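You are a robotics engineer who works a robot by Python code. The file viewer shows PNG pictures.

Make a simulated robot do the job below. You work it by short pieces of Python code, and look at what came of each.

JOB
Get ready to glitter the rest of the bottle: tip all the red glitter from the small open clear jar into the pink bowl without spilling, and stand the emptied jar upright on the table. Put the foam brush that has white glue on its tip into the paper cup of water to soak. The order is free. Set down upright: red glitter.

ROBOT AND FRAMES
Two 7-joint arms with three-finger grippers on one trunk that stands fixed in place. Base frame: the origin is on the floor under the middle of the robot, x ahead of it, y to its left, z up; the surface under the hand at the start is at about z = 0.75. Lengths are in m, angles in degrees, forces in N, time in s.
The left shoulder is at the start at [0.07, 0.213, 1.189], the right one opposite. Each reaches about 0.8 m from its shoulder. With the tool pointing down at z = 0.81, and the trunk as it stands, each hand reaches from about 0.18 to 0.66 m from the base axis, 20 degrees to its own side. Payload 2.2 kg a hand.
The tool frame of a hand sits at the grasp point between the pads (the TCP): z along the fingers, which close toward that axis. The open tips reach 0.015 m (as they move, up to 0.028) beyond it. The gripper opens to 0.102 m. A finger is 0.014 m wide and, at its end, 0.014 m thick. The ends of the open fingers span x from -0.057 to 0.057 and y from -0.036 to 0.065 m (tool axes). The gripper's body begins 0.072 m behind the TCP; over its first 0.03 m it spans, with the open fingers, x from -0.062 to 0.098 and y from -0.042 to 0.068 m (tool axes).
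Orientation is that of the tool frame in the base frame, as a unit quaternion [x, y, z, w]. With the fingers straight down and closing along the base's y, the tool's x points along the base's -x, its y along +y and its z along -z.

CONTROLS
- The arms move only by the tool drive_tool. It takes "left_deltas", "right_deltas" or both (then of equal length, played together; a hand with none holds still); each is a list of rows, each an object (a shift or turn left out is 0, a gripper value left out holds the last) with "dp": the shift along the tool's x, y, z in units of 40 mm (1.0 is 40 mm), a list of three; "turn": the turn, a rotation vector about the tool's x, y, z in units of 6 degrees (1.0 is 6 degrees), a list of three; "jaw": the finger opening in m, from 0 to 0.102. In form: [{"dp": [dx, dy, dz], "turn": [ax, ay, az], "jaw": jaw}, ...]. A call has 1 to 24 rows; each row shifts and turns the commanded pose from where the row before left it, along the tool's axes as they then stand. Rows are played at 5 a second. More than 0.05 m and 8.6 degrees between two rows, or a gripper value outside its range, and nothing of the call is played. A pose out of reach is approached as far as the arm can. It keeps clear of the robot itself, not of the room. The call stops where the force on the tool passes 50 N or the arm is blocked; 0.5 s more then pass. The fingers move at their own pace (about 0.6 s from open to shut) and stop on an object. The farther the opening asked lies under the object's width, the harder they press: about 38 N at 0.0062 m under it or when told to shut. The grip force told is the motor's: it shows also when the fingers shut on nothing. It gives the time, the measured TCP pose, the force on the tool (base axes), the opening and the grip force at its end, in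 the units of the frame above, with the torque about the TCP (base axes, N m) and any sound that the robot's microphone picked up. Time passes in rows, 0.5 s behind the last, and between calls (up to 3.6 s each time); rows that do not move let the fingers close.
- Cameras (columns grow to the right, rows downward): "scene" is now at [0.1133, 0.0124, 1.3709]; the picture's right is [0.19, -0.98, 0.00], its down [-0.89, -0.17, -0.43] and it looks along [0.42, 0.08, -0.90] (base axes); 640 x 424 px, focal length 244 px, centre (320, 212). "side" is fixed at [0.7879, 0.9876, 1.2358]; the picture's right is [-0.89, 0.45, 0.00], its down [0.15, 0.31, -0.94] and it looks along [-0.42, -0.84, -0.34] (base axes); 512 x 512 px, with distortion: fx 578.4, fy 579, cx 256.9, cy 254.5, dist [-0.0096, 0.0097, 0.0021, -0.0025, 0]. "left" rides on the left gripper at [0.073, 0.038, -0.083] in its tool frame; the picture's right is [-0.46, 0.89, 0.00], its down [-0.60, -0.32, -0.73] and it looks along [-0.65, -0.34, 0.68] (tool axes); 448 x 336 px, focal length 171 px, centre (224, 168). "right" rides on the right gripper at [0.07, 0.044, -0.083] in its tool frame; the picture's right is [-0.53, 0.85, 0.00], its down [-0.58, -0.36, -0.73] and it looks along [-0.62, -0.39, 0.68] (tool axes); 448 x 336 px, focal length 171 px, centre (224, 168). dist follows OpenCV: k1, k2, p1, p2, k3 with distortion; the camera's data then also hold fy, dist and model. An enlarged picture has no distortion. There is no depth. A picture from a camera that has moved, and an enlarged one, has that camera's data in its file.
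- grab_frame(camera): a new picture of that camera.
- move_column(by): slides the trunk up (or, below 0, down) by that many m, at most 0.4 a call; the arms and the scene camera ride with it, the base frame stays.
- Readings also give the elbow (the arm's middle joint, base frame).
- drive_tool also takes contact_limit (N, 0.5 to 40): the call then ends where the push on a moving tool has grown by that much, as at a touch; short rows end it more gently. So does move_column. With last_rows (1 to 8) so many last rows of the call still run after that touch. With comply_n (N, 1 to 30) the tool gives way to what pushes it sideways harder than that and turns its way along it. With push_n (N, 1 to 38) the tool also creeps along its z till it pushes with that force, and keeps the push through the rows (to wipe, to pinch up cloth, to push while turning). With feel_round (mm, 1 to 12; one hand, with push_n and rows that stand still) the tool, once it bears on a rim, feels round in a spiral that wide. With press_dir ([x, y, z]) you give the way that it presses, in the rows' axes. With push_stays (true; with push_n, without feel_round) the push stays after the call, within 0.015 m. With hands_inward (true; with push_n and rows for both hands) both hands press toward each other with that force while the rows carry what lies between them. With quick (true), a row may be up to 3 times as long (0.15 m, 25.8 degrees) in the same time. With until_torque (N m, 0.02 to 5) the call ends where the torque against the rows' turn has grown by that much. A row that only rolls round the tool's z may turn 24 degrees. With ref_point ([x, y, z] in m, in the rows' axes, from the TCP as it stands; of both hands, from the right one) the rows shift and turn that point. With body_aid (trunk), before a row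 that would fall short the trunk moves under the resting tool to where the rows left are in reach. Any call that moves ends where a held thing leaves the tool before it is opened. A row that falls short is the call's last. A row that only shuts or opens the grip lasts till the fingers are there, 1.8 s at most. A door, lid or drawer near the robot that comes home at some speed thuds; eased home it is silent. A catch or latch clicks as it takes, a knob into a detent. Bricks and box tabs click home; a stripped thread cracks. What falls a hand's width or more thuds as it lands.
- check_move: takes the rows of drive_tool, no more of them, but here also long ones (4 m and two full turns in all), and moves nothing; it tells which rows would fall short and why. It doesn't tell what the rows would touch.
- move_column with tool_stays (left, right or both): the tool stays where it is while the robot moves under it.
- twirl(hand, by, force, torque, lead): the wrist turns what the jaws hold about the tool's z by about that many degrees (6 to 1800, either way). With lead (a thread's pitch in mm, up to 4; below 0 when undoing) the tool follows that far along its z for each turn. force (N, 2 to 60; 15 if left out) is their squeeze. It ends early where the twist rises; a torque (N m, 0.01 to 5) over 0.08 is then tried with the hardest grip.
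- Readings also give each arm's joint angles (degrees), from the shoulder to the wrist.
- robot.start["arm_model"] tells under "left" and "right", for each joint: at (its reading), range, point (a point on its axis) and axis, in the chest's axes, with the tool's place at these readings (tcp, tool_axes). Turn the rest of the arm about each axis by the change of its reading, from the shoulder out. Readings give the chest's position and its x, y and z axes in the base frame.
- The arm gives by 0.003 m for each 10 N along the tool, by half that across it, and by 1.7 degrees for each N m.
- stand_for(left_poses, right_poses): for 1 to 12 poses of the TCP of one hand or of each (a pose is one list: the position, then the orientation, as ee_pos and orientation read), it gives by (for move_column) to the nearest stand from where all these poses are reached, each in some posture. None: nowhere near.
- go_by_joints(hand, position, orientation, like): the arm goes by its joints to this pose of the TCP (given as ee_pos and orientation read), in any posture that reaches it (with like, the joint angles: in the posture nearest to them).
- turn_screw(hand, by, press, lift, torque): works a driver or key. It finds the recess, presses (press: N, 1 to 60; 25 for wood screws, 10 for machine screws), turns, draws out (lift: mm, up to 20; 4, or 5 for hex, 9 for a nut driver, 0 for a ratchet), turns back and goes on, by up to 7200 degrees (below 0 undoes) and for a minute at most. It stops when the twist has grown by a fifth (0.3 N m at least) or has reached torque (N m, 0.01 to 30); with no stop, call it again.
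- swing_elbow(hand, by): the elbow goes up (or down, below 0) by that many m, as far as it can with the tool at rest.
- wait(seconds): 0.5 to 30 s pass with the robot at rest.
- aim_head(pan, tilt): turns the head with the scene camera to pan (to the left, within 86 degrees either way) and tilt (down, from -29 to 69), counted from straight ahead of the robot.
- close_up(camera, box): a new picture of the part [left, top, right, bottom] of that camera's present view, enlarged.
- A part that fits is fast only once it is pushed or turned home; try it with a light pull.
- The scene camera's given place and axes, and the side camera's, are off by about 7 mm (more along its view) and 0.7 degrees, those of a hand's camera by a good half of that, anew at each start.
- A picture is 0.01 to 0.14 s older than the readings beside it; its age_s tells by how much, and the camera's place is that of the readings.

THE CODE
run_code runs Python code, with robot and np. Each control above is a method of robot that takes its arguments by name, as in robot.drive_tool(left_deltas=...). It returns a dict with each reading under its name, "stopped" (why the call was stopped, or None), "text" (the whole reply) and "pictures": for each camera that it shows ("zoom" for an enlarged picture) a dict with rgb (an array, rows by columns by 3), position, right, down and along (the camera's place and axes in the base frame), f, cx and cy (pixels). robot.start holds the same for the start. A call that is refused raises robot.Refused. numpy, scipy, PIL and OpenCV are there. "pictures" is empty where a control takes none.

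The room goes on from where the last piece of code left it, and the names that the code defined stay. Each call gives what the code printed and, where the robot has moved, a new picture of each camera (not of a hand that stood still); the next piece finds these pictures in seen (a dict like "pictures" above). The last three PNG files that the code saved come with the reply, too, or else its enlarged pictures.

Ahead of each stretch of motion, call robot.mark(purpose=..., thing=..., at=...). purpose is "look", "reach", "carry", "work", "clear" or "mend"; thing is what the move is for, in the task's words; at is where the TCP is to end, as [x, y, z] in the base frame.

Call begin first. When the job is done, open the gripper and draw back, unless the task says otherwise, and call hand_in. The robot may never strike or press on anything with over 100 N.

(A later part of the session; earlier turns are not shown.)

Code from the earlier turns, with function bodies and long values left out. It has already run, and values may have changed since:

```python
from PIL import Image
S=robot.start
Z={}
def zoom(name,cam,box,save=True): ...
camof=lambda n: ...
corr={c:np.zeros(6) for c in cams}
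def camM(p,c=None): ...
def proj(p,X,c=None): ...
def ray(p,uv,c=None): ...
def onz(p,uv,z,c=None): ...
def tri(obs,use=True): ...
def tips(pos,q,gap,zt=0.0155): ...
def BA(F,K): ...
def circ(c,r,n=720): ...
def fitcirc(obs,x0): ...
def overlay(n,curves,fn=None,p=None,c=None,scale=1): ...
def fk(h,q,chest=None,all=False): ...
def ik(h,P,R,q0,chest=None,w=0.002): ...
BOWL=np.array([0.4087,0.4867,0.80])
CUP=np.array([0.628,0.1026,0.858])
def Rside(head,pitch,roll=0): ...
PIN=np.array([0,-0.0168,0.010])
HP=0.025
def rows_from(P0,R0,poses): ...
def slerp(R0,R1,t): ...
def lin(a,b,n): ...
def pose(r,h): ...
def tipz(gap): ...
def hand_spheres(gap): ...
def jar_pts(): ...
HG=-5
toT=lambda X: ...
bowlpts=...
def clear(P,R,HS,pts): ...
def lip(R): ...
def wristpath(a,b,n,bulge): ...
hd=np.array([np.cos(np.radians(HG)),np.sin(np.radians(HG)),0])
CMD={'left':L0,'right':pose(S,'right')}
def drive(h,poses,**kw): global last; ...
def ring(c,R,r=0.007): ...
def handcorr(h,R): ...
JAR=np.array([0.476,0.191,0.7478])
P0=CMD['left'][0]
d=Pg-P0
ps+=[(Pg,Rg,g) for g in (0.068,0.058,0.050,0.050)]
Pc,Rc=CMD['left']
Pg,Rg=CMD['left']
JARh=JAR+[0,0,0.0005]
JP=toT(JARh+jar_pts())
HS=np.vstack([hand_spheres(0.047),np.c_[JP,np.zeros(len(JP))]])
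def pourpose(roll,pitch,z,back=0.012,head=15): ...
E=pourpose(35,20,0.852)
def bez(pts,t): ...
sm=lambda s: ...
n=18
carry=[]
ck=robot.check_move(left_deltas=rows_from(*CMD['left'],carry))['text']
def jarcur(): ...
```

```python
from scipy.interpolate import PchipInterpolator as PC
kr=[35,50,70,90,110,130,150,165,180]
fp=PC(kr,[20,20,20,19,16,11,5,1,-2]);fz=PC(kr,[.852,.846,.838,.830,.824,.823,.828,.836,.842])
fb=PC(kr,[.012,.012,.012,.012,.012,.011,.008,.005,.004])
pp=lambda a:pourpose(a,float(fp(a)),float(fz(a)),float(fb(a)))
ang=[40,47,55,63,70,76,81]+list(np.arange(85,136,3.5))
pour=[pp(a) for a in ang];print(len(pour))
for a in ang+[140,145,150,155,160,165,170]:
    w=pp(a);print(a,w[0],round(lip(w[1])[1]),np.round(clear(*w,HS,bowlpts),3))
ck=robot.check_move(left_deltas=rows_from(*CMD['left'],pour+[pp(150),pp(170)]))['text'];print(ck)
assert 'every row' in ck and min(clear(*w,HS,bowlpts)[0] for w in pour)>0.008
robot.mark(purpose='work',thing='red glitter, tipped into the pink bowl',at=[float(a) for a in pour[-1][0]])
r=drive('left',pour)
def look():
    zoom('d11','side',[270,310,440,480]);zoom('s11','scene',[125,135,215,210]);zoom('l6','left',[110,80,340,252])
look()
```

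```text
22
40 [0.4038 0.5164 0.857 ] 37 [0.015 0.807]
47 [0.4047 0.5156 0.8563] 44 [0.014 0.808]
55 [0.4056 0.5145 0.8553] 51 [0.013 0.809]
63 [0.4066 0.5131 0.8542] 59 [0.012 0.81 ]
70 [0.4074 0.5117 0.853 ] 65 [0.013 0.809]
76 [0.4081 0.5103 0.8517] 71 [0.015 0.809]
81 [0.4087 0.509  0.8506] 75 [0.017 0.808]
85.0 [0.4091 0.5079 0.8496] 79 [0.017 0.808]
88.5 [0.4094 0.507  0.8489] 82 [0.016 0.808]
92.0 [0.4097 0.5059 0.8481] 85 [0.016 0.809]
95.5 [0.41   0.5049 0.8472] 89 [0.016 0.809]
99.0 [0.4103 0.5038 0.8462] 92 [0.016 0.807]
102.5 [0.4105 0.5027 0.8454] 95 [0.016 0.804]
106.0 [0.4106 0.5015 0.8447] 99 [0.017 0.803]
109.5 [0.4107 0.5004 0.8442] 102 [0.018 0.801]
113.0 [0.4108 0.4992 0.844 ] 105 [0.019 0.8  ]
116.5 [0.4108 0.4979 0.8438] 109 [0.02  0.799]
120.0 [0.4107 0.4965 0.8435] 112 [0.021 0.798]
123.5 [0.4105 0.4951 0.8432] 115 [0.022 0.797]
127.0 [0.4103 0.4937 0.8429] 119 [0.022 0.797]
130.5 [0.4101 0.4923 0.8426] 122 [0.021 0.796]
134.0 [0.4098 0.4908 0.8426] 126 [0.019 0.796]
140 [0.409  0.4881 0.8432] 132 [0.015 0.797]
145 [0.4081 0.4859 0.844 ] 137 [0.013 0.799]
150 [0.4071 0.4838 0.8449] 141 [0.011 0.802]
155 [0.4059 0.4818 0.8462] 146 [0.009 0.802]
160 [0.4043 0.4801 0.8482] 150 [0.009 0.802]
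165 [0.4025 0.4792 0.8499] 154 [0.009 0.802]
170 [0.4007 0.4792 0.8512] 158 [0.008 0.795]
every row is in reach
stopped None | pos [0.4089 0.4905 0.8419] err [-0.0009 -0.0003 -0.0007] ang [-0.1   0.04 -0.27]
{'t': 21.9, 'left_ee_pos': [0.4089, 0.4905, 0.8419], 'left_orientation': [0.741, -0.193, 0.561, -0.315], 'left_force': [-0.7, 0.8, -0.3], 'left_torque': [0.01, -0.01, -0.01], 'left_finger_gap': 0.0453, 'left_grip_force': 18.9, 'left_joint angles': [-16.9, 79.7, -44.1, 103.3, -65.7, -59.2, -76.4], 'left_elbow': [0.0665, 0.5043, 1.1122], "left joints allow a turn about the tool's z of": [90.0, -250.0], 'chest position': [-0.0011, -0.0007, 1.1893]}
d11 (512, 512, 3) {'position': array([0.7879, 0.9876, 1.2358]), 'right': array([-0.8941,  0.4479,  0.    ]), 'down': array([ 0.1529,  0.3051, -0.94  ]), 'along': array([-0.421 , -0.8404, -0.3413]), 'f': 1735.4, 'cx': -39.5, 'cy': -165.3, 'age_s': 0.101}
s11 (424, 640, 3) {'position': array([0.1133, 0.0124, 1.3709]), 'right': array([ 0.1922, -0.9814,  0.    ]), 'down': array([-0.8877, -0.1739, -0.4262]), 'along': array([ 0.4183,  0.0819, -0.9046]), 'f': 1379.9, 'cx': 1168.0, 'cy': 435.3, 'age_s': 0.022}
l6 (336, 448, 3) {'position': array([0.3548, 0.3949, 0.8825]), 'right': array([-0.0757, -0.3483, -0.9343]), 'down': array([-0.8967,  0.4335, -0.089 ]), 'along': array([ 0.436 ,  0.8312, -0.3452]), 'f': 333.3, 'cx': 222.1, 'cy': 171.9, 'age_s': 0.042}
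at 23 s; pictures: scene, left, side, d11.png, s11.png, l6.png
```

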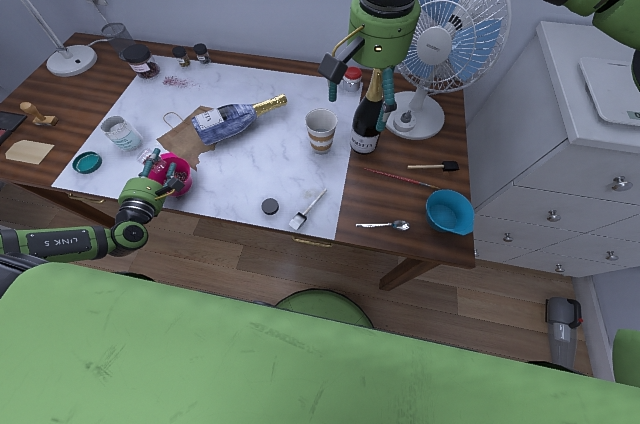

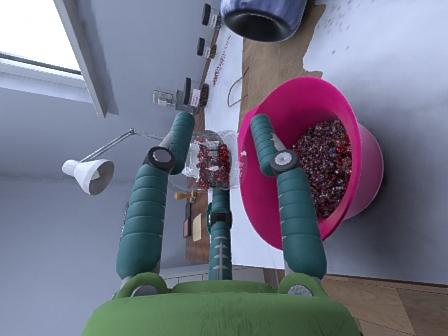

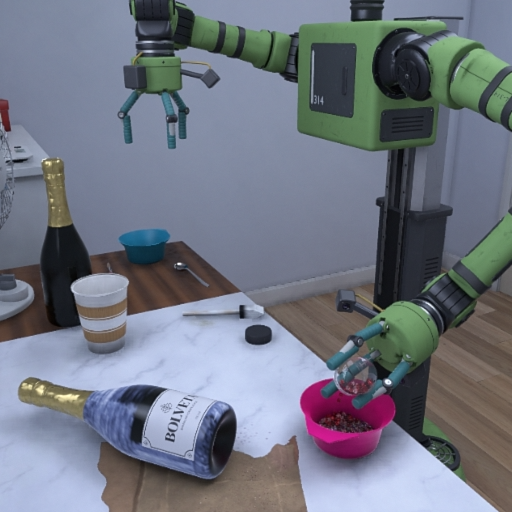

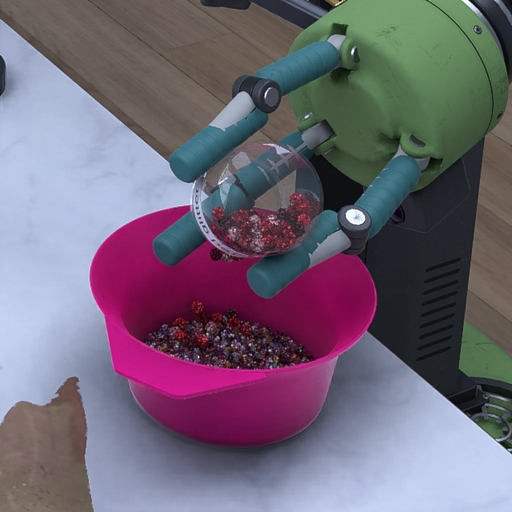

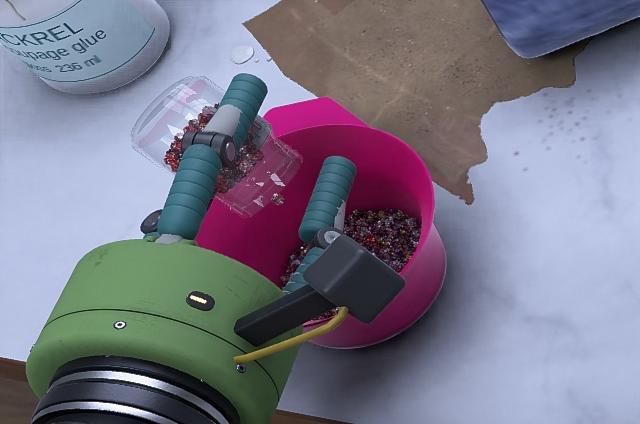

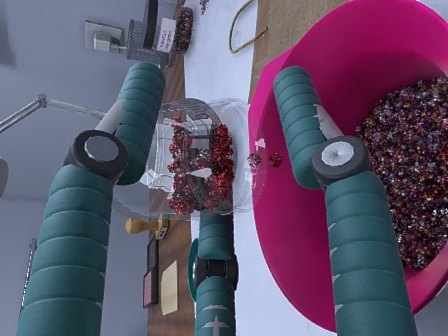

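```python
fb=PC(kr,[.012,.012,.012,.012,.012,.0115,.011,.007,.004]);fz=PC(kr,[.852,.846,.838,.830,.824,.823,.829,.838,.844])
ang=list(np.arange(136,169,2.0));pour2=[pp(a) for a in ang]
print([round(clear(*w,HS,bowlpts)[0],3) for w in pour2])
assert min(clear(*w,HS,bowlpts)[0] for w in pour2)>0.008
robot.mark(purpose='work',thing='red glitter, tipped into the pink bowl',at=[float(a) for a in pour2[-1][0]])
r=drive('left',pour2)
look()
```

```text
[np.float64(0.018), np.float64(0.017), np.float64(0.016), np.float64(0.015), np.float64(0.014), np.float64(0.014), np.float64(0.013), np.float64(0.012), np.float64(0.012), np.float64(0.011), np.float64(0.011), np.float64(0.011), np.float64(0.011), np.float64(0.011), np.float64(0.011), np.float64(0.011), np.float64(0.011)]
stopped None | pos [0.4025 0.4775 0.8522] err [-0.0001 -0.0027 -0.0005] ang [-0.01 -0.31  0.07]
{'t': 27.6, 'left_ee_pos': [0.4025, 0.4775, 0.8522], 'left_orientation': [0.604, -0.369, 0.487, -0.513], 'left_force': [0.1, -0.4, -0.7], 'left_torque': [0.0, 0.03, -0.02], 'left_finger_gap': 0.0453, 'left_grip_force': 18.5, 'left_joint angles': [-15.9, 74.5, -46.2, 100.3, -74.3, -68.2, -108.8], 'left_elbow': [0.0597, 0.5011, 1.0895], "left joints allow a turn about the tool's z of": [60.0, -280.0], 'chest position': [-0.0011, -0.0007, 1.1893]}
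d11 (512, 512, 3) {'position': array([0.7879, 0.9876, 1.2358]), 'right': array([-0.8941,  0.4479,  0.    ]), 'down': array([ 0.1529,  0.3051, -0.94  ]), 'along': array([-0.421 , -0.8404, -0.3413]), 'f': 1735.4, 'cx': -39.5, 'cy': -165.3, 'age_s': 0.077}
s11 (424, 640, 3) {'position': array([0.1133, 0.0124, 1.3709]), 'right': array([ 0.1922, -0.9814,  0.    ]), 'down': array([-0.8877, -0.1739, -0.4262]), 'along': array([ 0.4183,  0.0819, -0.9046]), 'f': 1379.9, 'cx': 1168.0, 'cy': 435.3, 'age_s': 0.043}
l6 (336, 448, 3) {'position': array([0.3431, 0.3804, 0.8311]), 'right': array([-0.0715,  0.2607, -0.9628]), 'down': array([-0.8764,  0.4444,  0.1854]), 'along': array([0.4762, 0.857 , 0.1966]), 'f': 333.3, 'cx': 222.1, 'cy': 171.9, 'age_s': 0.043}
at 28 s; pictures: scene, left, side, d11.png, s11.png, l6.png
```

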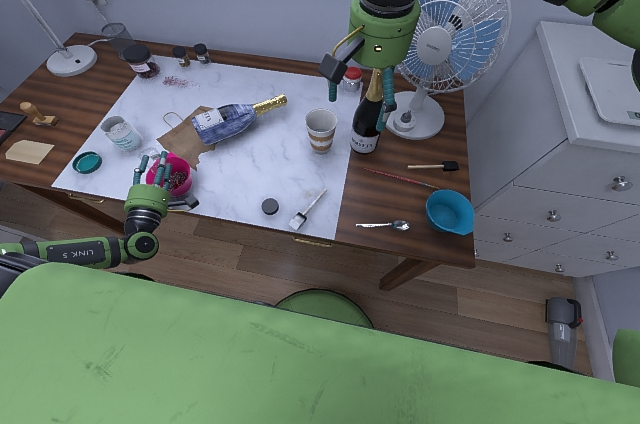

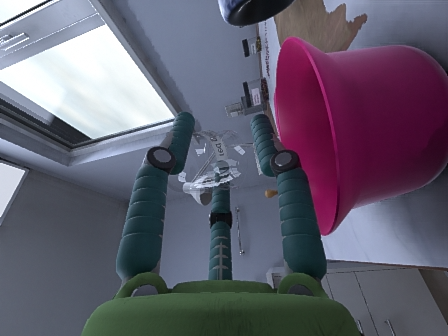

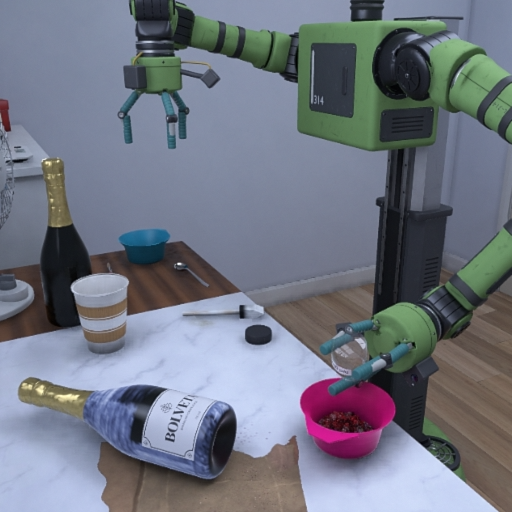

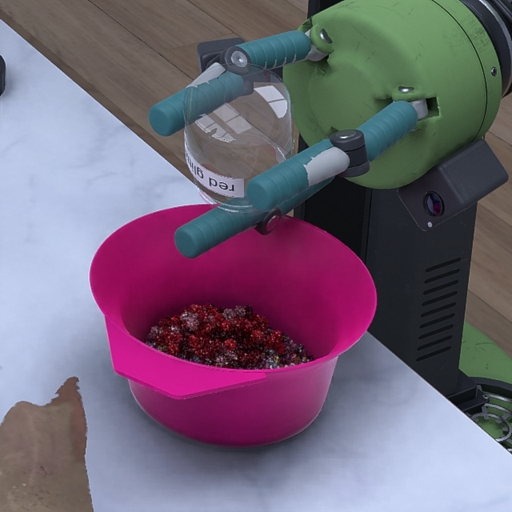

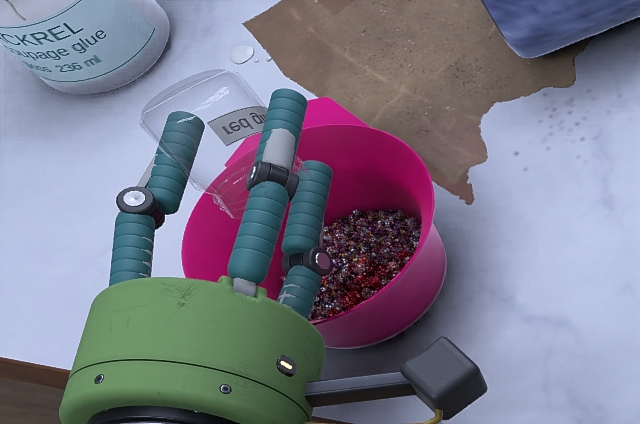

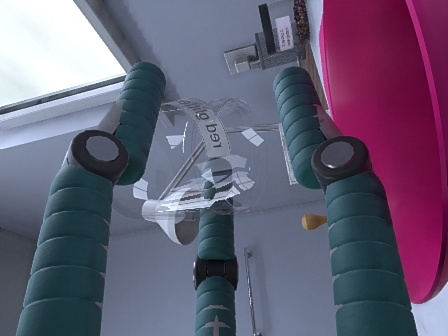

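```python
zoom('l7','left',[130,70,330,220],False);zoom('d12','side',[320,325,390,395])
Image.fromarray(np.vstack([Z['l5']['rgb'][80:300,60:340],Z['l7']['rgb'][80:300,60:340]])).resize((840,1320),Image.LANCZOS).save('cmp.png')
overlay('d12',jarcur())
```

```text
l7 (336, 448, 3) {'position': array([0.3431, 0.3804, 0.8311]), 'right': array([-0.0715,  0.2607, -0.9628]), 'down': array([-0.8764,  0.4444,  0.1854]), 'along': array([0.4762, 0.857 , 0.1966]), 'f': 383.3, 'cx': 210.6, 'cy': 219.5, 'age_s': 0.043}
d12 (512, 512, 3) {'position': array([0.7879, 0.9876, 1.2358]), 'right': array([-0.8941,  0.4479,  0.    ]), 'down': array([ 0.1529,  0.3051, -0.94  ]), 'along': array([-0.421 , -0.8404, -0.3413]), 'f': 4216.5, 'cx': -460.8, 'cy': -512.4, 'age_s': 0.077}
at 28 s; pictures: d12.png, cmp.png, d12_o.png
```

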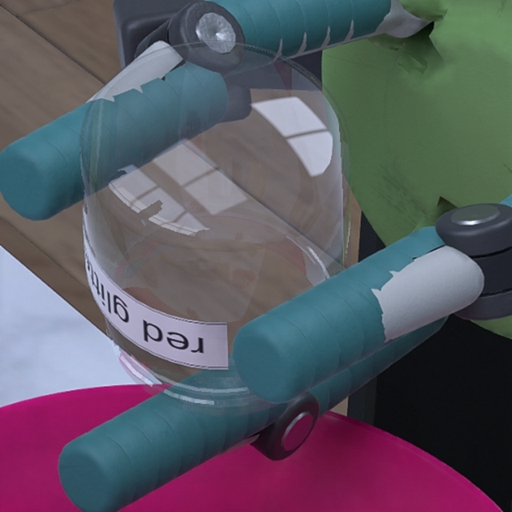

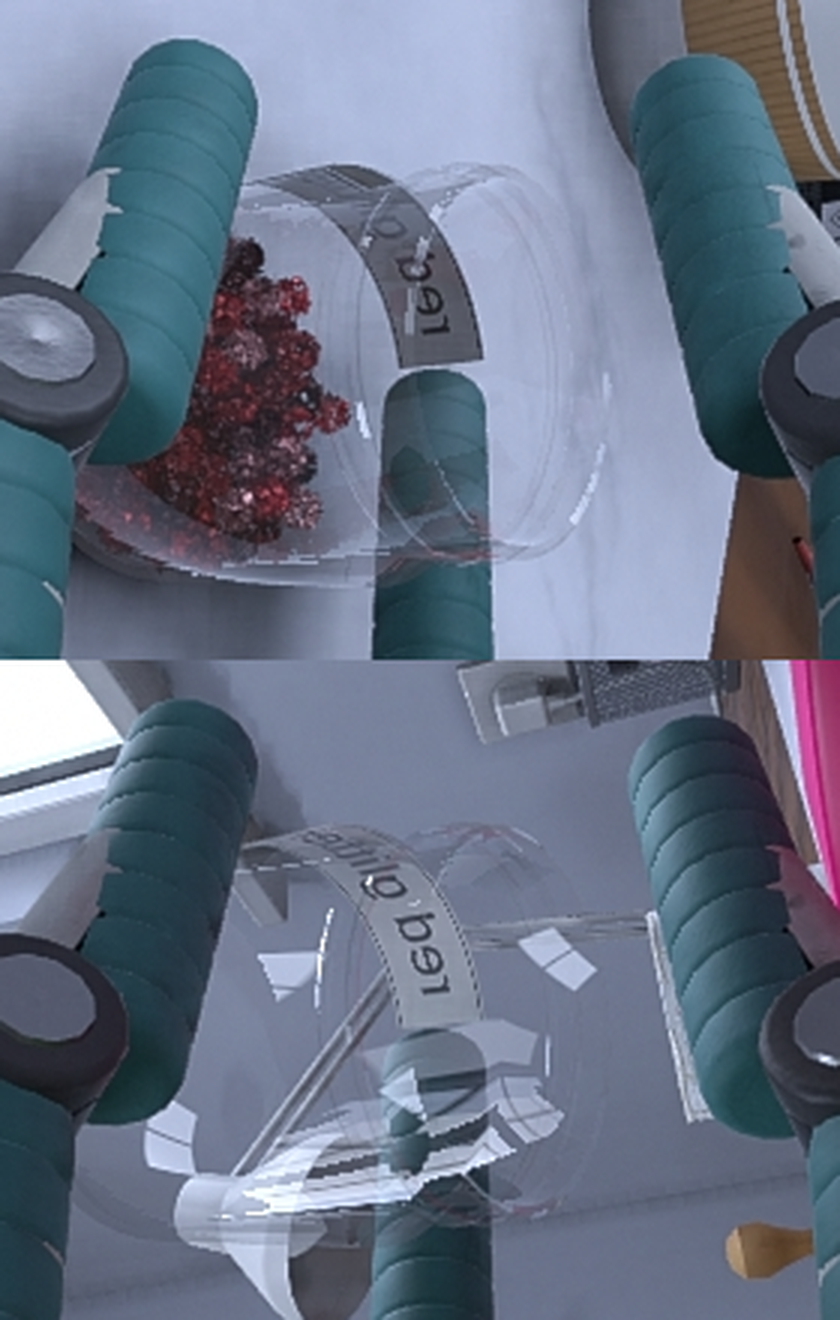

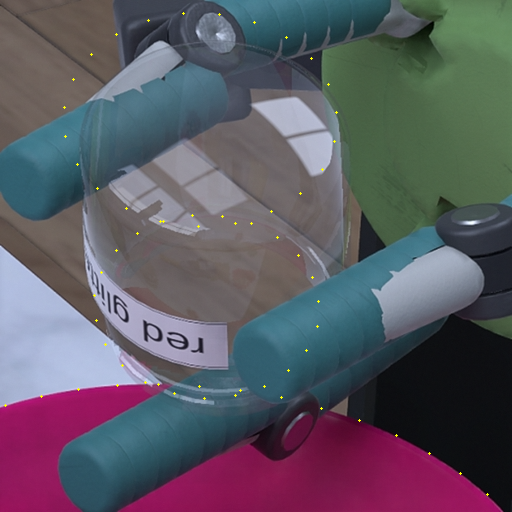

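```python
P0,R0=CMD['left'];Pe=Pg+[0,0,.010]
n=24;back=[]
w=np.r_[0.5,0.85,np.ones(18),0.85,0.55,0.25,0];u=np.cumsum(w)/w.sum()
for i,s in enumerate(np.arange(1,n+1)/n):
    t=0.25*s+0.75*sm(s)
    P=bez([P0,P0+[0.005,0.03,.05],Pe+[0,0,.12],Pe],t)
    back.append((P,Rside(15-20*sm(t),float(fp(168))+(20-float(fp(168)))*sm(min(1,s/.7)),168*(1-u[i]))))
back[-1]=(Pe,Rg)
lidpts=np.vstack([circ([0.3888,0.199,0.7615],r_,30) for r_ in (0.022,0.01)])
print(np.array([[clear(*w,HS,bowlpts)[0],*clear(*w,HS,lidpts)] for w in back]).T.round(3))
rows=rows_from(P0,R0,back);print(max(np.linalg.norm(r_['turn'])*6 for r_ in rows))
ck=robot.check_move(left_deltas=rows)['text'];print(ck)
assert 'every row' in ck and min(clear(*w,HS,bowlpts)[0] for w in back)>0.008
robot.mark(purpose='carry',thing='emptied jar, upright onto the table',at=[float(a) for a in Pg])
r=drive('left',back)
assert r['stopped'] is None
r=drive('left',lin(CMD['left'],(Pg-[0,0,.002],Rg),5),contact_limit=2.5)
zoom('d10b','side',[175,275,275,365]);zoom('l5b','left',[130,70,330,220])
```

```text
[[0.013 0.017 0.024 0.029 0.029 0.031 0.038 0.048 0.053 0.055 0.066 0.076
  0.093 0.113 0.131 0.148 0.164 0.173 0.179 0.173 0.161 0.153 0.147 0.145]
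 [0.149 0.155 0.163 0.173 0.184 0.194 0.204 0.199 0.189 0.172 0.15  0.13
  0.116 0.106 0.091 0.08  0.07  0.063 0.058 0.051 0.047 0.038 0.031 0.026]
 [0.806 0.811 0.814 0.814 0.817 0.821 0.826 0.832 0.838 0.845 0.848 0.849
  0.846 0.842 0.834 0.825 0.815 0.805 0.795 0.786 0.777 0.77  0.763 0.758]]
8.11437557762608
every row is in reach
stopped None | pos [0.4735 0.194  0.8039] err [0.0002 0.0023 0.0002] ang [0.19 0.17 0.03]
{'t': 33.0, 'left_ee_pos': [0.4735, 0.194, 0.8039], 'left_orientation': [0.606, 0.552, 0.387, 0.422], 'left_force': [0.0, 0.0, -0.5], 'left_torque': [0.0, -0.01, 0.0], 'left_finger_gap': 0.0453, 'left_grip_force': 19.2, 'left_joint angles': [-9.2, 35.3, -32.3, 112.0, -39.7, -35.3, -19.0], 'left_elbow': [0.0505, 0.3716, 0.9336], "left joints allow a turn about the tool's z of": [220.0, -200.0], 'chest position': [-0.0011, -0.0007, 1.1892]}
stopped None | pos [0.4733 0.1895 0.7929] err [ 0.     -0.0022  0.0012] ang [ 0.05  0.18 -0.07]
{'t': 34.7, 'left_ee_pos': [0.4733, 0.1895, 0.7929], 'left_orientation': [0.606, 0.552, 0.386, 0.423], 'left_force': [-0.6, -0.2, 1.5], 'left_torque': [0.04, -0.04, 0.01], 'left_finger_gap': 0.0453, 'left_grip_force': 18.6, 'left_joint angles': [-9.6, 33.4, -32.1, 109.6, -42.5, -33.5, -17.8], 'left_elbow': [0.052, 0.3652, 0.9265], "left joints allow a turn about the tool's z of": [190.0, -200.0], 'chest position': [-0.0014, -0.0007, 1.1892]}
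d10b (512, 512, 3) {'position': array([0.7879, 0.9876, 1.2358]), 'right': array([-0.8941,  0.4479,  0.    ]), 'down': array([ 0.1529,  0.3051, -0.94  ]), 'along': array([-0.421 , -0.8404, -0.3413]), 'f': 2963.4, 'cx': 419.0, 'cy': -79.1, 'age_s': 0.114}
l5b (336, 448, 3) {'position': array([0.4159, 0.2694, 0.8579]), 'right': array([ 0.2594, -0.4933,  0.8302]), 'down': array([-0.8492, -0.526 , -0.0472]), 'along': array([ 0.4601, -0.6928, -0.5554]), 'f': 383.3, 'cx': 210.6, 'cy': 219.5, 'age_s': 0.047}
at 35 s; pictures: scene, left, side, d10b.png, l5b.png
```

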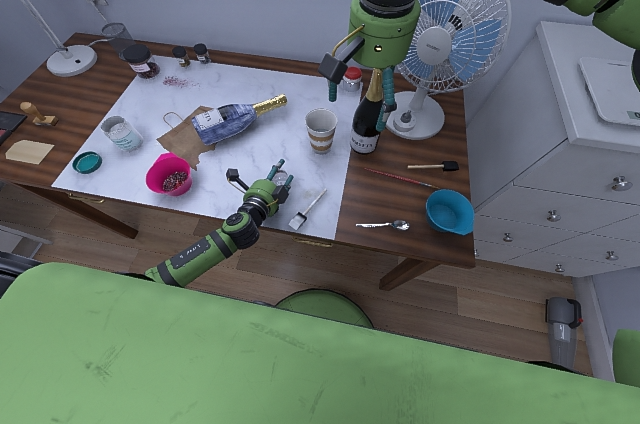

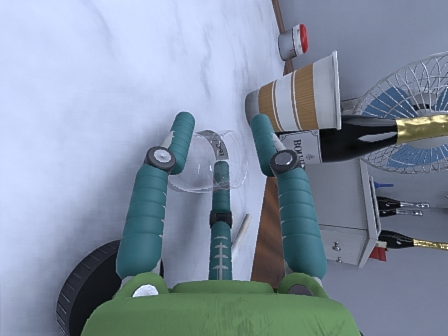

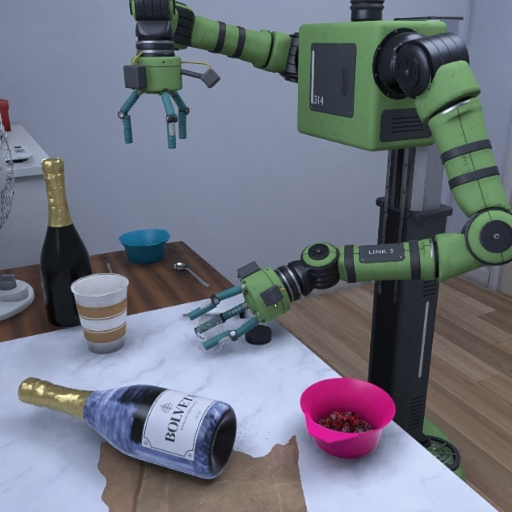

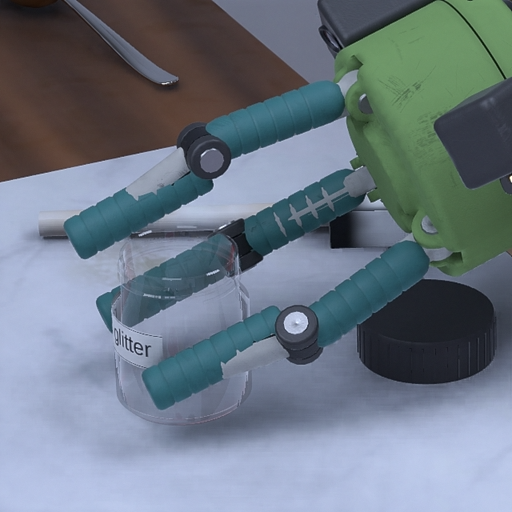

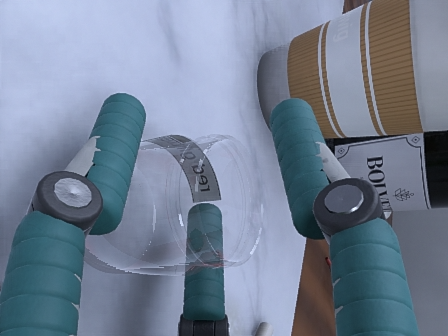

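```python
P0,R0=CMD['left'];Pe=np.array([0.42,0.36,0.94])
ps=[(P0,R0,0.06),(P0,R0,0.078)]
n=12
for s in np.arange(1,n+1)/n:
    t=0.3*s+0.7*sm(s)
    ps.append((bez([P0,P0-0.04*hd+[0,0,.05],P0-0.06*hd+[0,0,.13],Pe],t),slerp(R0,Rside(0,20),sm(t)),0.078))
ck=robot.check_move(left_deltas=rows_from(P0,R0,ps))['text'];print(ck)
jw=P0+JP@R0.T
print([round(float(clear(w[0],w[1],hand_spheres(.078),jw)[0]),3) for w in ps])
assert 'every row' in ck
robot.mark(purpose='clear',thing='emptied jar',at=[float(a) for a in Pe])
r=drive('left',ps)
HE=np.array([0.4766,0.058,0.7525]);TIP=np.array([0.341,0.1235,0.7558]);bd=(TIP-HE)/np.linalg.norm(TIP-HE)
def Rdown(d):
    x=np.r_[d[:2],0];x/=np.linalg.norm(x);z=np.array([0,0,-1.]);return np.array([x,np.cross(z,x),z]).T
Rb=Rdown(bd);Pb=HE+0.026*bd-0.0039*Rb[:,1];Pb[2]=0.777
for hc in (0,15):
    Rc=Rside(hc,22,-90);print(Rc[:,0])
    key=[(Pb+[0,0,.05],Rb),(Pb,Rb),(Pb+[0.02,0,.1],Rb),(CUP+[0.045,0,.15],Rc),(CUP+[0.025,0,.02],Rc)]
    print(robot.check_move(right_deltas=rows_from(*CMD['right'],key))['text'])
    a=CMD['right'];q=np.array(S['right_joint angles'])
    for k in key:
        for w in lin(a,k,8): q,e=ik('right',w[0],w[1],q)
        a=k;print('  ',q.round(0),round(e,3),fk('right',q,all=True)[2][[3,5]].round(2).tolist())
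zoom('s12','scene',[130,135,310,235]);zoom('d13','side',[170,290,420,500])
```

```text
every row is in reach
[0.011, 0.011, 0.01, 0.011, 0.014, 0.019, 0.033, 0.05, 0.067, 0.085, 0.105, 0.125, 0.144, 0.158]
stopped None | pos [0.4189 0.3619 0.9392] err [-0.0011  0.0019 -0.0008] ang [-0.31 -0.12 -0.12]
{'t': 38.5, 'left_ee_pos': [0.4189, 0.3619, 0.9392], 'left_orientation': [0.578, 0.579, 0.404, 0.408], 'left_force': [-1.0, -0.4, 0.2], 'left_torque': [-0.01, 0.02, 0.0], 'left_finger_gap': 0.076, 'left_grip_force': 0.0, 'left_joint angles': [-56.5, 65.5, 20.5, 134.9, -24.7, -32.4, -2.2], 'left_elbow': [-0.0126, 0.491, 1.1019], "left joints allow a turn about the tool's z of": [180.0, -290.0], 'chest position': [-0.001, -0.0007, 1.1891]}
[-0.3746  0.     -0.9272]
every row is in reach
   [  80.   -0. -106.   74.  -96.   72.  -77.] 0.0 [[0.36, -0.19, 1.13], [0.45, 0.07, 1.04]]
   [  74.   -2. -108.   68.  -99.   68.  -80.] 0.0 [[0.36, -0.17, 1.1], [0.45, 0.07, 0.99]]
   [  84.    0. -102.   73.  -92.   77.  -80.] 0.0 [[0.37, -0.19, 1.15], [0.47, 0.07, 1.09]]
   [  96.  -13. -123.   63. -145.   62.  -70.] 0.0 [[0.36, -0.12, 1.2], [0.48, 0.1, 1.09]]
   [  78.  -18. -132.   50. -157.   59.  -60.] 0.0 [[0.34, -0.1, 1.11], [0.46, 0.1, 0.96]]
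[-0.3618 -0.097  -0.9272]
every row is in reach
   [  80.   -0. -106.   74.  -96.   72.  -77.] 0.0 [[0.36, -0.19, 1.13], [0.45, 0.07, 1.04]]
   [  74.   -2. -108.   68.  -99.   68.  -80.] 0.0 [[0.36, -0.17, 1.1], [0.45, 0.07, 0.99]]
   [  84.    0. -102.   73.  -92.   77.  -80.] 0.0 [[0.37, -0.19, 1.15], [0.47, 0.07, 1.09]]
   [  95.   -2. -118.   73. -158.   51.  -75.] 0.0 [[0.37, -0.18, 1.2], [0.48, 0.05, 1.09]]
   [  88.  -16. -146.   62. -163.   47.  -44.] 0.116 [[0.35, -0.12, 1.15], [0.46, 0.05, 0.96]]
s12 (424, 640, 3) {'position': array([0.1134, 0.0123, 1.3706]), 'right': array([ 0.1922, -0.9813, -0.0001]), 'down': array([-0.8878, -0.1739, -0.4262]), 'along': array([ 0.4182,  0.082 , -0.9046]), 'f': 867.9, 'cx': 675.6, 'cy': 308.0, 'age_s': 0.023}
d13 (512, 512, 3) {'position': array([0.7879, 0.9876, 1.2358]), 'right': array([-0.8941,  0.4479,  0.    ]), 'down': array([ 0.1529,  0.3051, -0.94  ]), 'along': array([-0.421 , -0.8404, -0.3413]), 'f': 1182.2, 'cx': 177.3, 'cy': -17.3, 'age_s': 0.091}
at 39 s; pictures: scene, left, side, s12.png, d13.png
```

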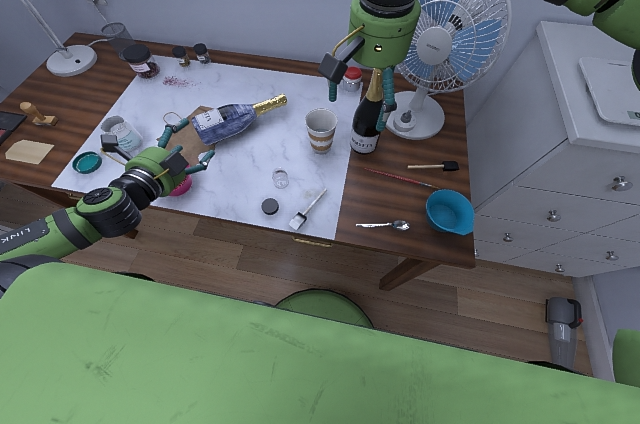

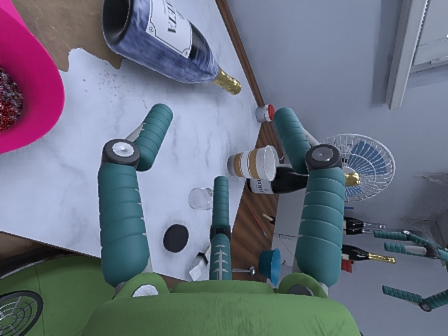

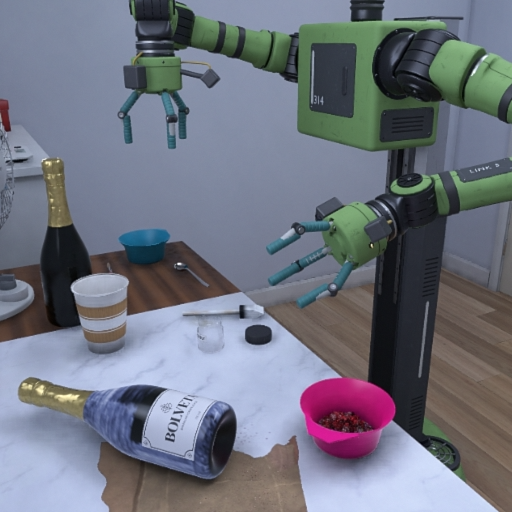

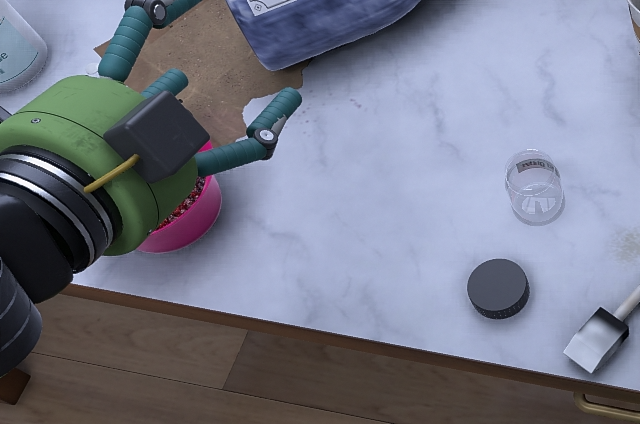

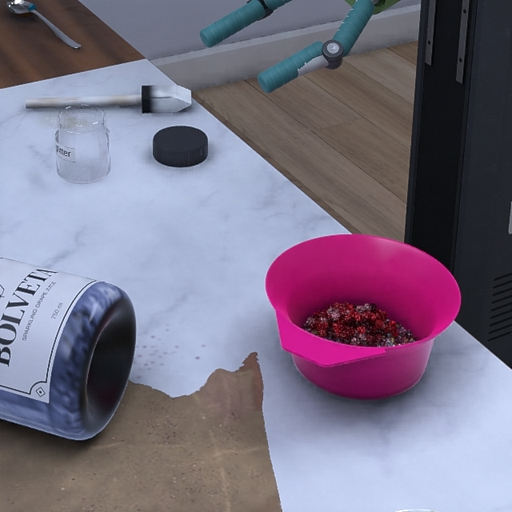

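```python
P0,R0=CMD['right'];Pe=Pb+[0,0,.03];n=12;ps=[]
for s in np.arange(1,n+1)/n:
    t=0.3*s+0.7*sm(s)
    ps.append((bez([P0,Pe+[0,0,.12],Pe],t),slerp(R0,Rb,t),0.1-0.055*min(1,s*1.6)))
rows=rows_from(P0,R0,ps);print(max(np.linalg.norm(r_['dp'])*.04 for r_ in rows))
robot.mark(purpose='reach',thing='foam brush with white glue on its tip',at=[float(a) for a in Pb])
r=drive('right',ps)
zoom('d14','side',[160,255,280,345],False);zoom('s14','scene',[280,170,360,235],False);zoom('r2','right',[130,60,330,290],False)
Pm,Rm=CMD['right'];g=last['right_finger_gap']
T=tips(Pm,last['right_orientation'],g+.002,tipz(g))
cur=[np.linspace(HE,TIP,16)]+[ring(t,Rm) for t in T]
overlay('d14',cur,scale=2);overlay('s14',cur,scale=2);overlay('r2',cur,p=Z['r2'],c=handcorr('right',Rm),scale=2)
```

```text
0.03151092214421059
stopped None | pos [0.4509 0.0663 0.8101] err [-0.0006  0.0005  0.0031] ang [-0.05 -0.22  0.02]
{'t': 41.4, 'right_ee_pos': [0.4509, 0.0663, 0.8101], 'right_orientation': [0.223, 0.975, 0.0, 0.002], 'right_force': [-0.9, -1.0, 0.3], 'right_torque': [-0.01, -0.03, 0.04], 'right_finger_gap': 0.0426, 'right_grip_force': 0.0, 'right_joint angles': [77.7, -0.8, -106.4, 73.0, -97.7, 71.2, -77.4], 'right_elbow': [0.3632, -0.18, 1.1162], "right joints allow a turn about the tool's z of": [250.0, -90.0], 'chest position': [-0.0011, -0.0007, 1.1891]}
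d14 (512, 512, 3) {'position': array([0.7879, 0.9876, 1.2358]), 'right': array([-0.8941,  0.4479,  0.    ]), 'down': array([ 0.1529,  0.3051, -0.94  ]), 'along': array([-0.421 , -0.8404, -0.3413]), 'f': 2469.5, 'cx': 413.1, 'cy': 61.9, 'age_s': 0.088}
s14 (424, 640, 3) {'position': array([0.1133, 0.0124, 1.3706]), 'right': array([ 0.1922, -0.9814,  0.    ]), 'down': array([-0.8877, -0.1739, -0.4262]), 'along': array([ 0.4183,  0.082 , -0.9046]), 'f': 1592.2, 'cx': 320.0, 'cy': 274.0, 'age_s': 0.02}
r2 (336, 448, 3) {'position': array([0.4068, 0.138 , 0.8929]), 'right': array([0.8488, 0.5287, 0.0007]), 'down': array([ 0.3589, -0.5773,  0.7333]), 'along': array([ 0.3881, -0.6222, -0.6798]), 'f': 250.0, 'cx': 215.2, 'cy': 157.8, 'age_s': 0.045}
at 42 s; pictures: scene, right, side, d14_o.png, s14_o.png, r2_o.png
```

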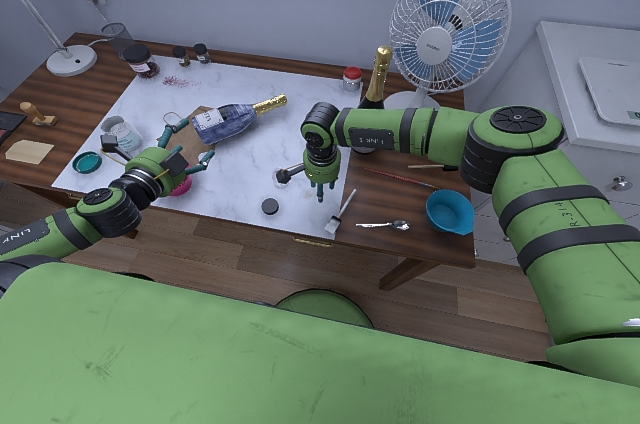

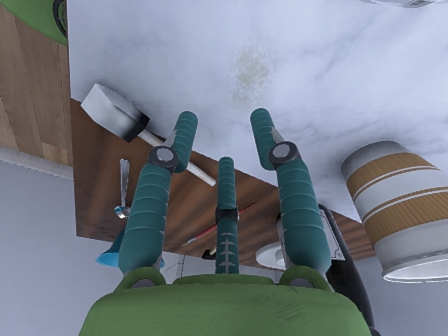

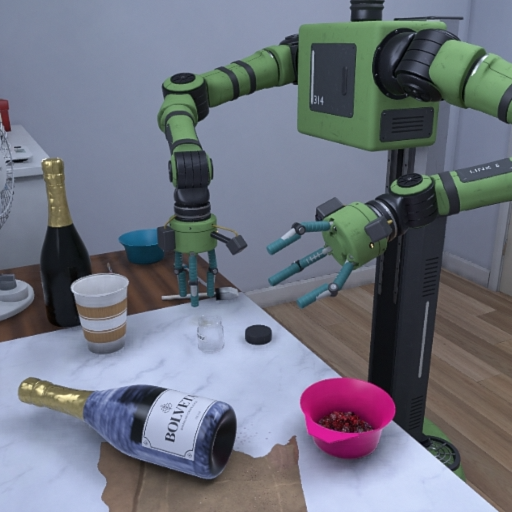

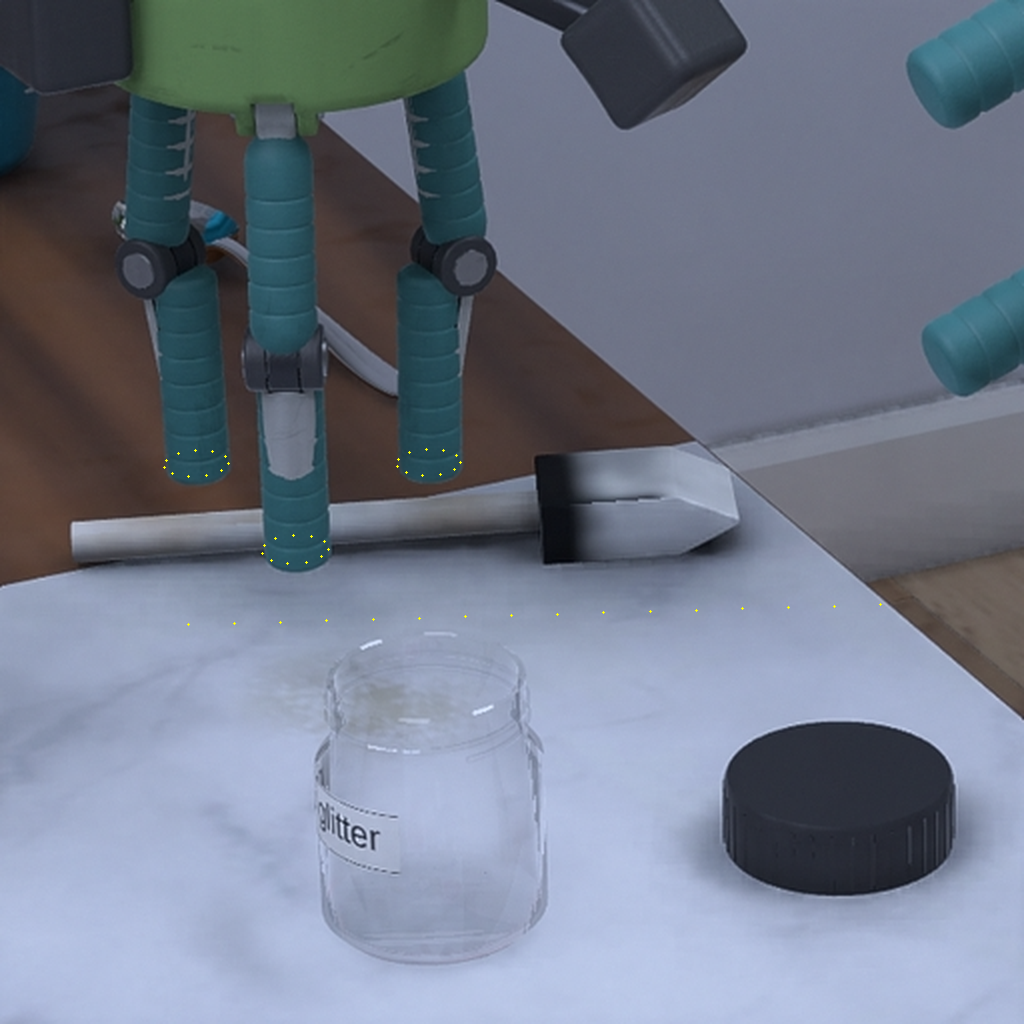

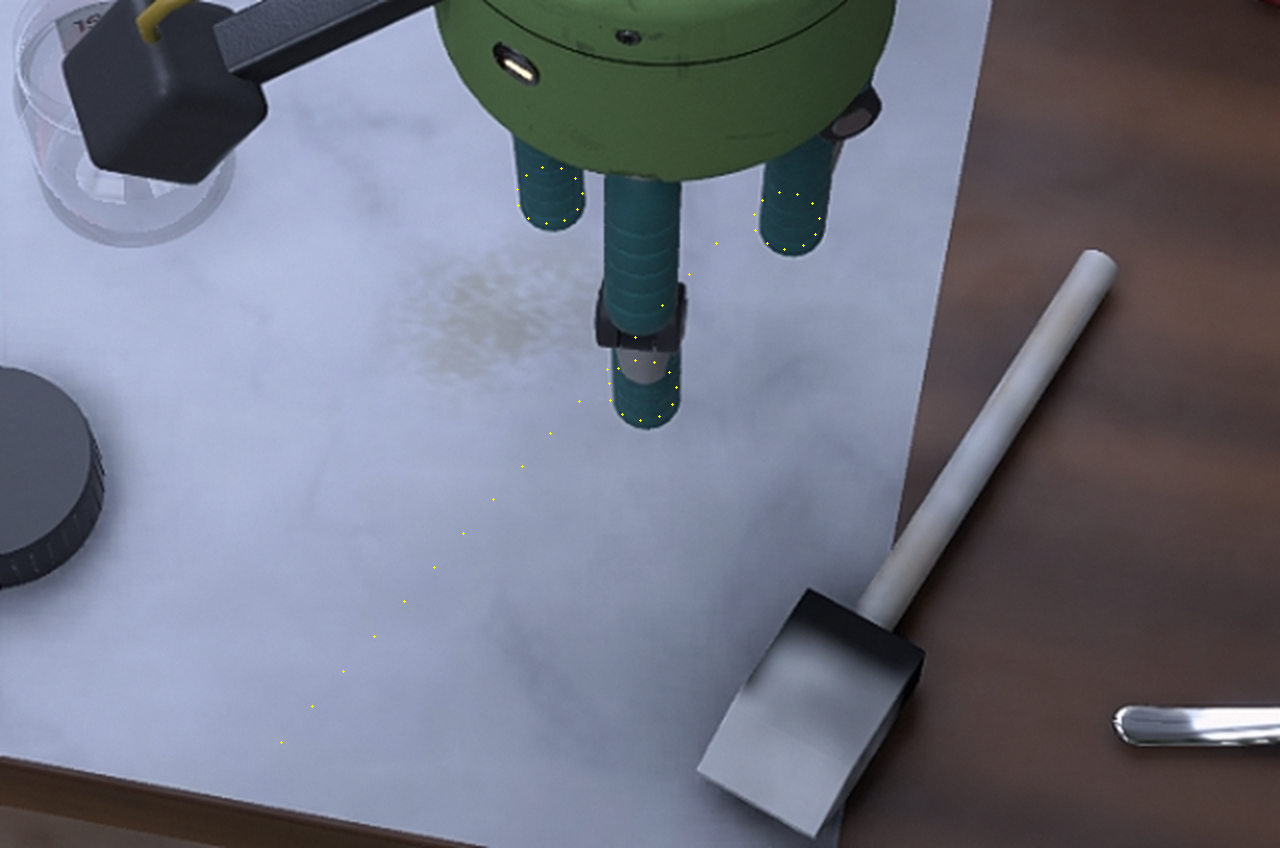

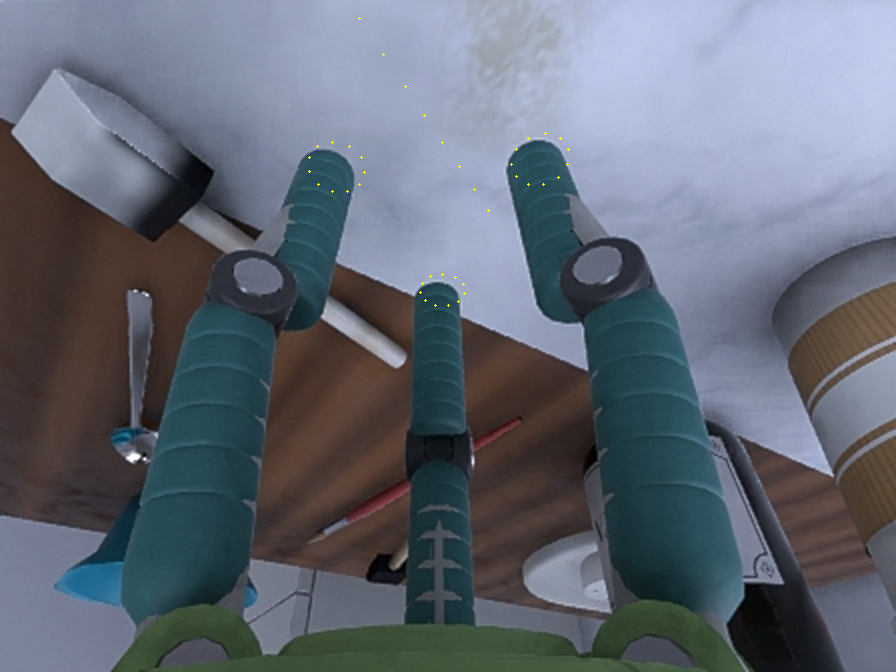

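```python
for k,o in {'end':{'s14':(550,130),'d14':(36,271),'r2':(201,180)},
 'tipR':{'s14':(407,418),'d14':(366,233),'r2':(6,66)},'tipL':{'s14':(349,385),'d14':(370,259),'r2':(28,34)},
 'backL':{'s14':(404,294),'d14':(270,252),'r2':(100,84)},'backR':{'s14':(462,326),'d14':(268,228),'r2':(76,120)}}.items(): 
    keep=corr['right'].copy();corr['right']=handcorr('right',Rm)
    print(k,*[np.array(a) for a in tri(o)], tri({n:v for n,v in o.items() if n!='r2'})[0]);corr['right']=keep
now=robot.grab_frame(camera='scene')['pictures']['scene']
a=now['rgb'].astype(float);b=S['pictures']['scene']['rgb'].astype(float)
Image.fromarray(((a+b)/2).astype(np.uint8)[20:290,0:520]).resize((1300,675),Image.LANCZOS).save('blend.png')
zoom('d15','side',[30,240,160,370],False);overlay('d15',[circ(CUP,.0455,40)])
zoom('s15','scene',[310,180,374,240])
```

```text
end [ 0.4862 -0.0229  0.7498] [0.0051 0.0128 0.008 ] [ 0.4849 -0.0221  0.7448]
tipR [0.337  0.0144 0.7515] [0.0067 0.013  0.0077] [0.3364 0.018  0.7485]
tipL [0.3466 0.04   0.75  ] [0.007  0.0123 0.007 ] [0.3465 0.0438 0.7477]
backL [0.389  0.0271 0.7548] [0.0079 0.0094 0.0019] [0.3891 0.028  0.754 ]
backR [ 0.3799 -0.0006  0.7575] [0.0058 0.0127 0.0076] [0.3791 0.0021 0.7538]
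d15 (512, 512, 3) {'position': array([0.7879, 0.9876, 1.2358]), 'right': array([-0.8941,  0.4479,  0.    ]), 'down': array([ 0.1529,  0.3051, -0.94  ]), 'along': array([-0.421 , -0.8404, -0.3413]), 'f': 2280.3, 'cx': 893.1, 'cy': 57.8, 'age_s': 0.088}
s15 (424, 640, 3) {'position': array([0.1133, 0.0124, 1.3706]), 'right': array([ 0.1922, -0.9814,  0.    ]), 'down': array([-0.8877, -0.1739, -0.4262]), 'along': array([ 0.4183,  0.082 , -0.9046]), 'f': 1724.9, 'cx': 164.5, 'cy': 226.1, 'age_s': 0.02}
at 42 s; pictures: blend.png, d15_o.png, s15.png
```

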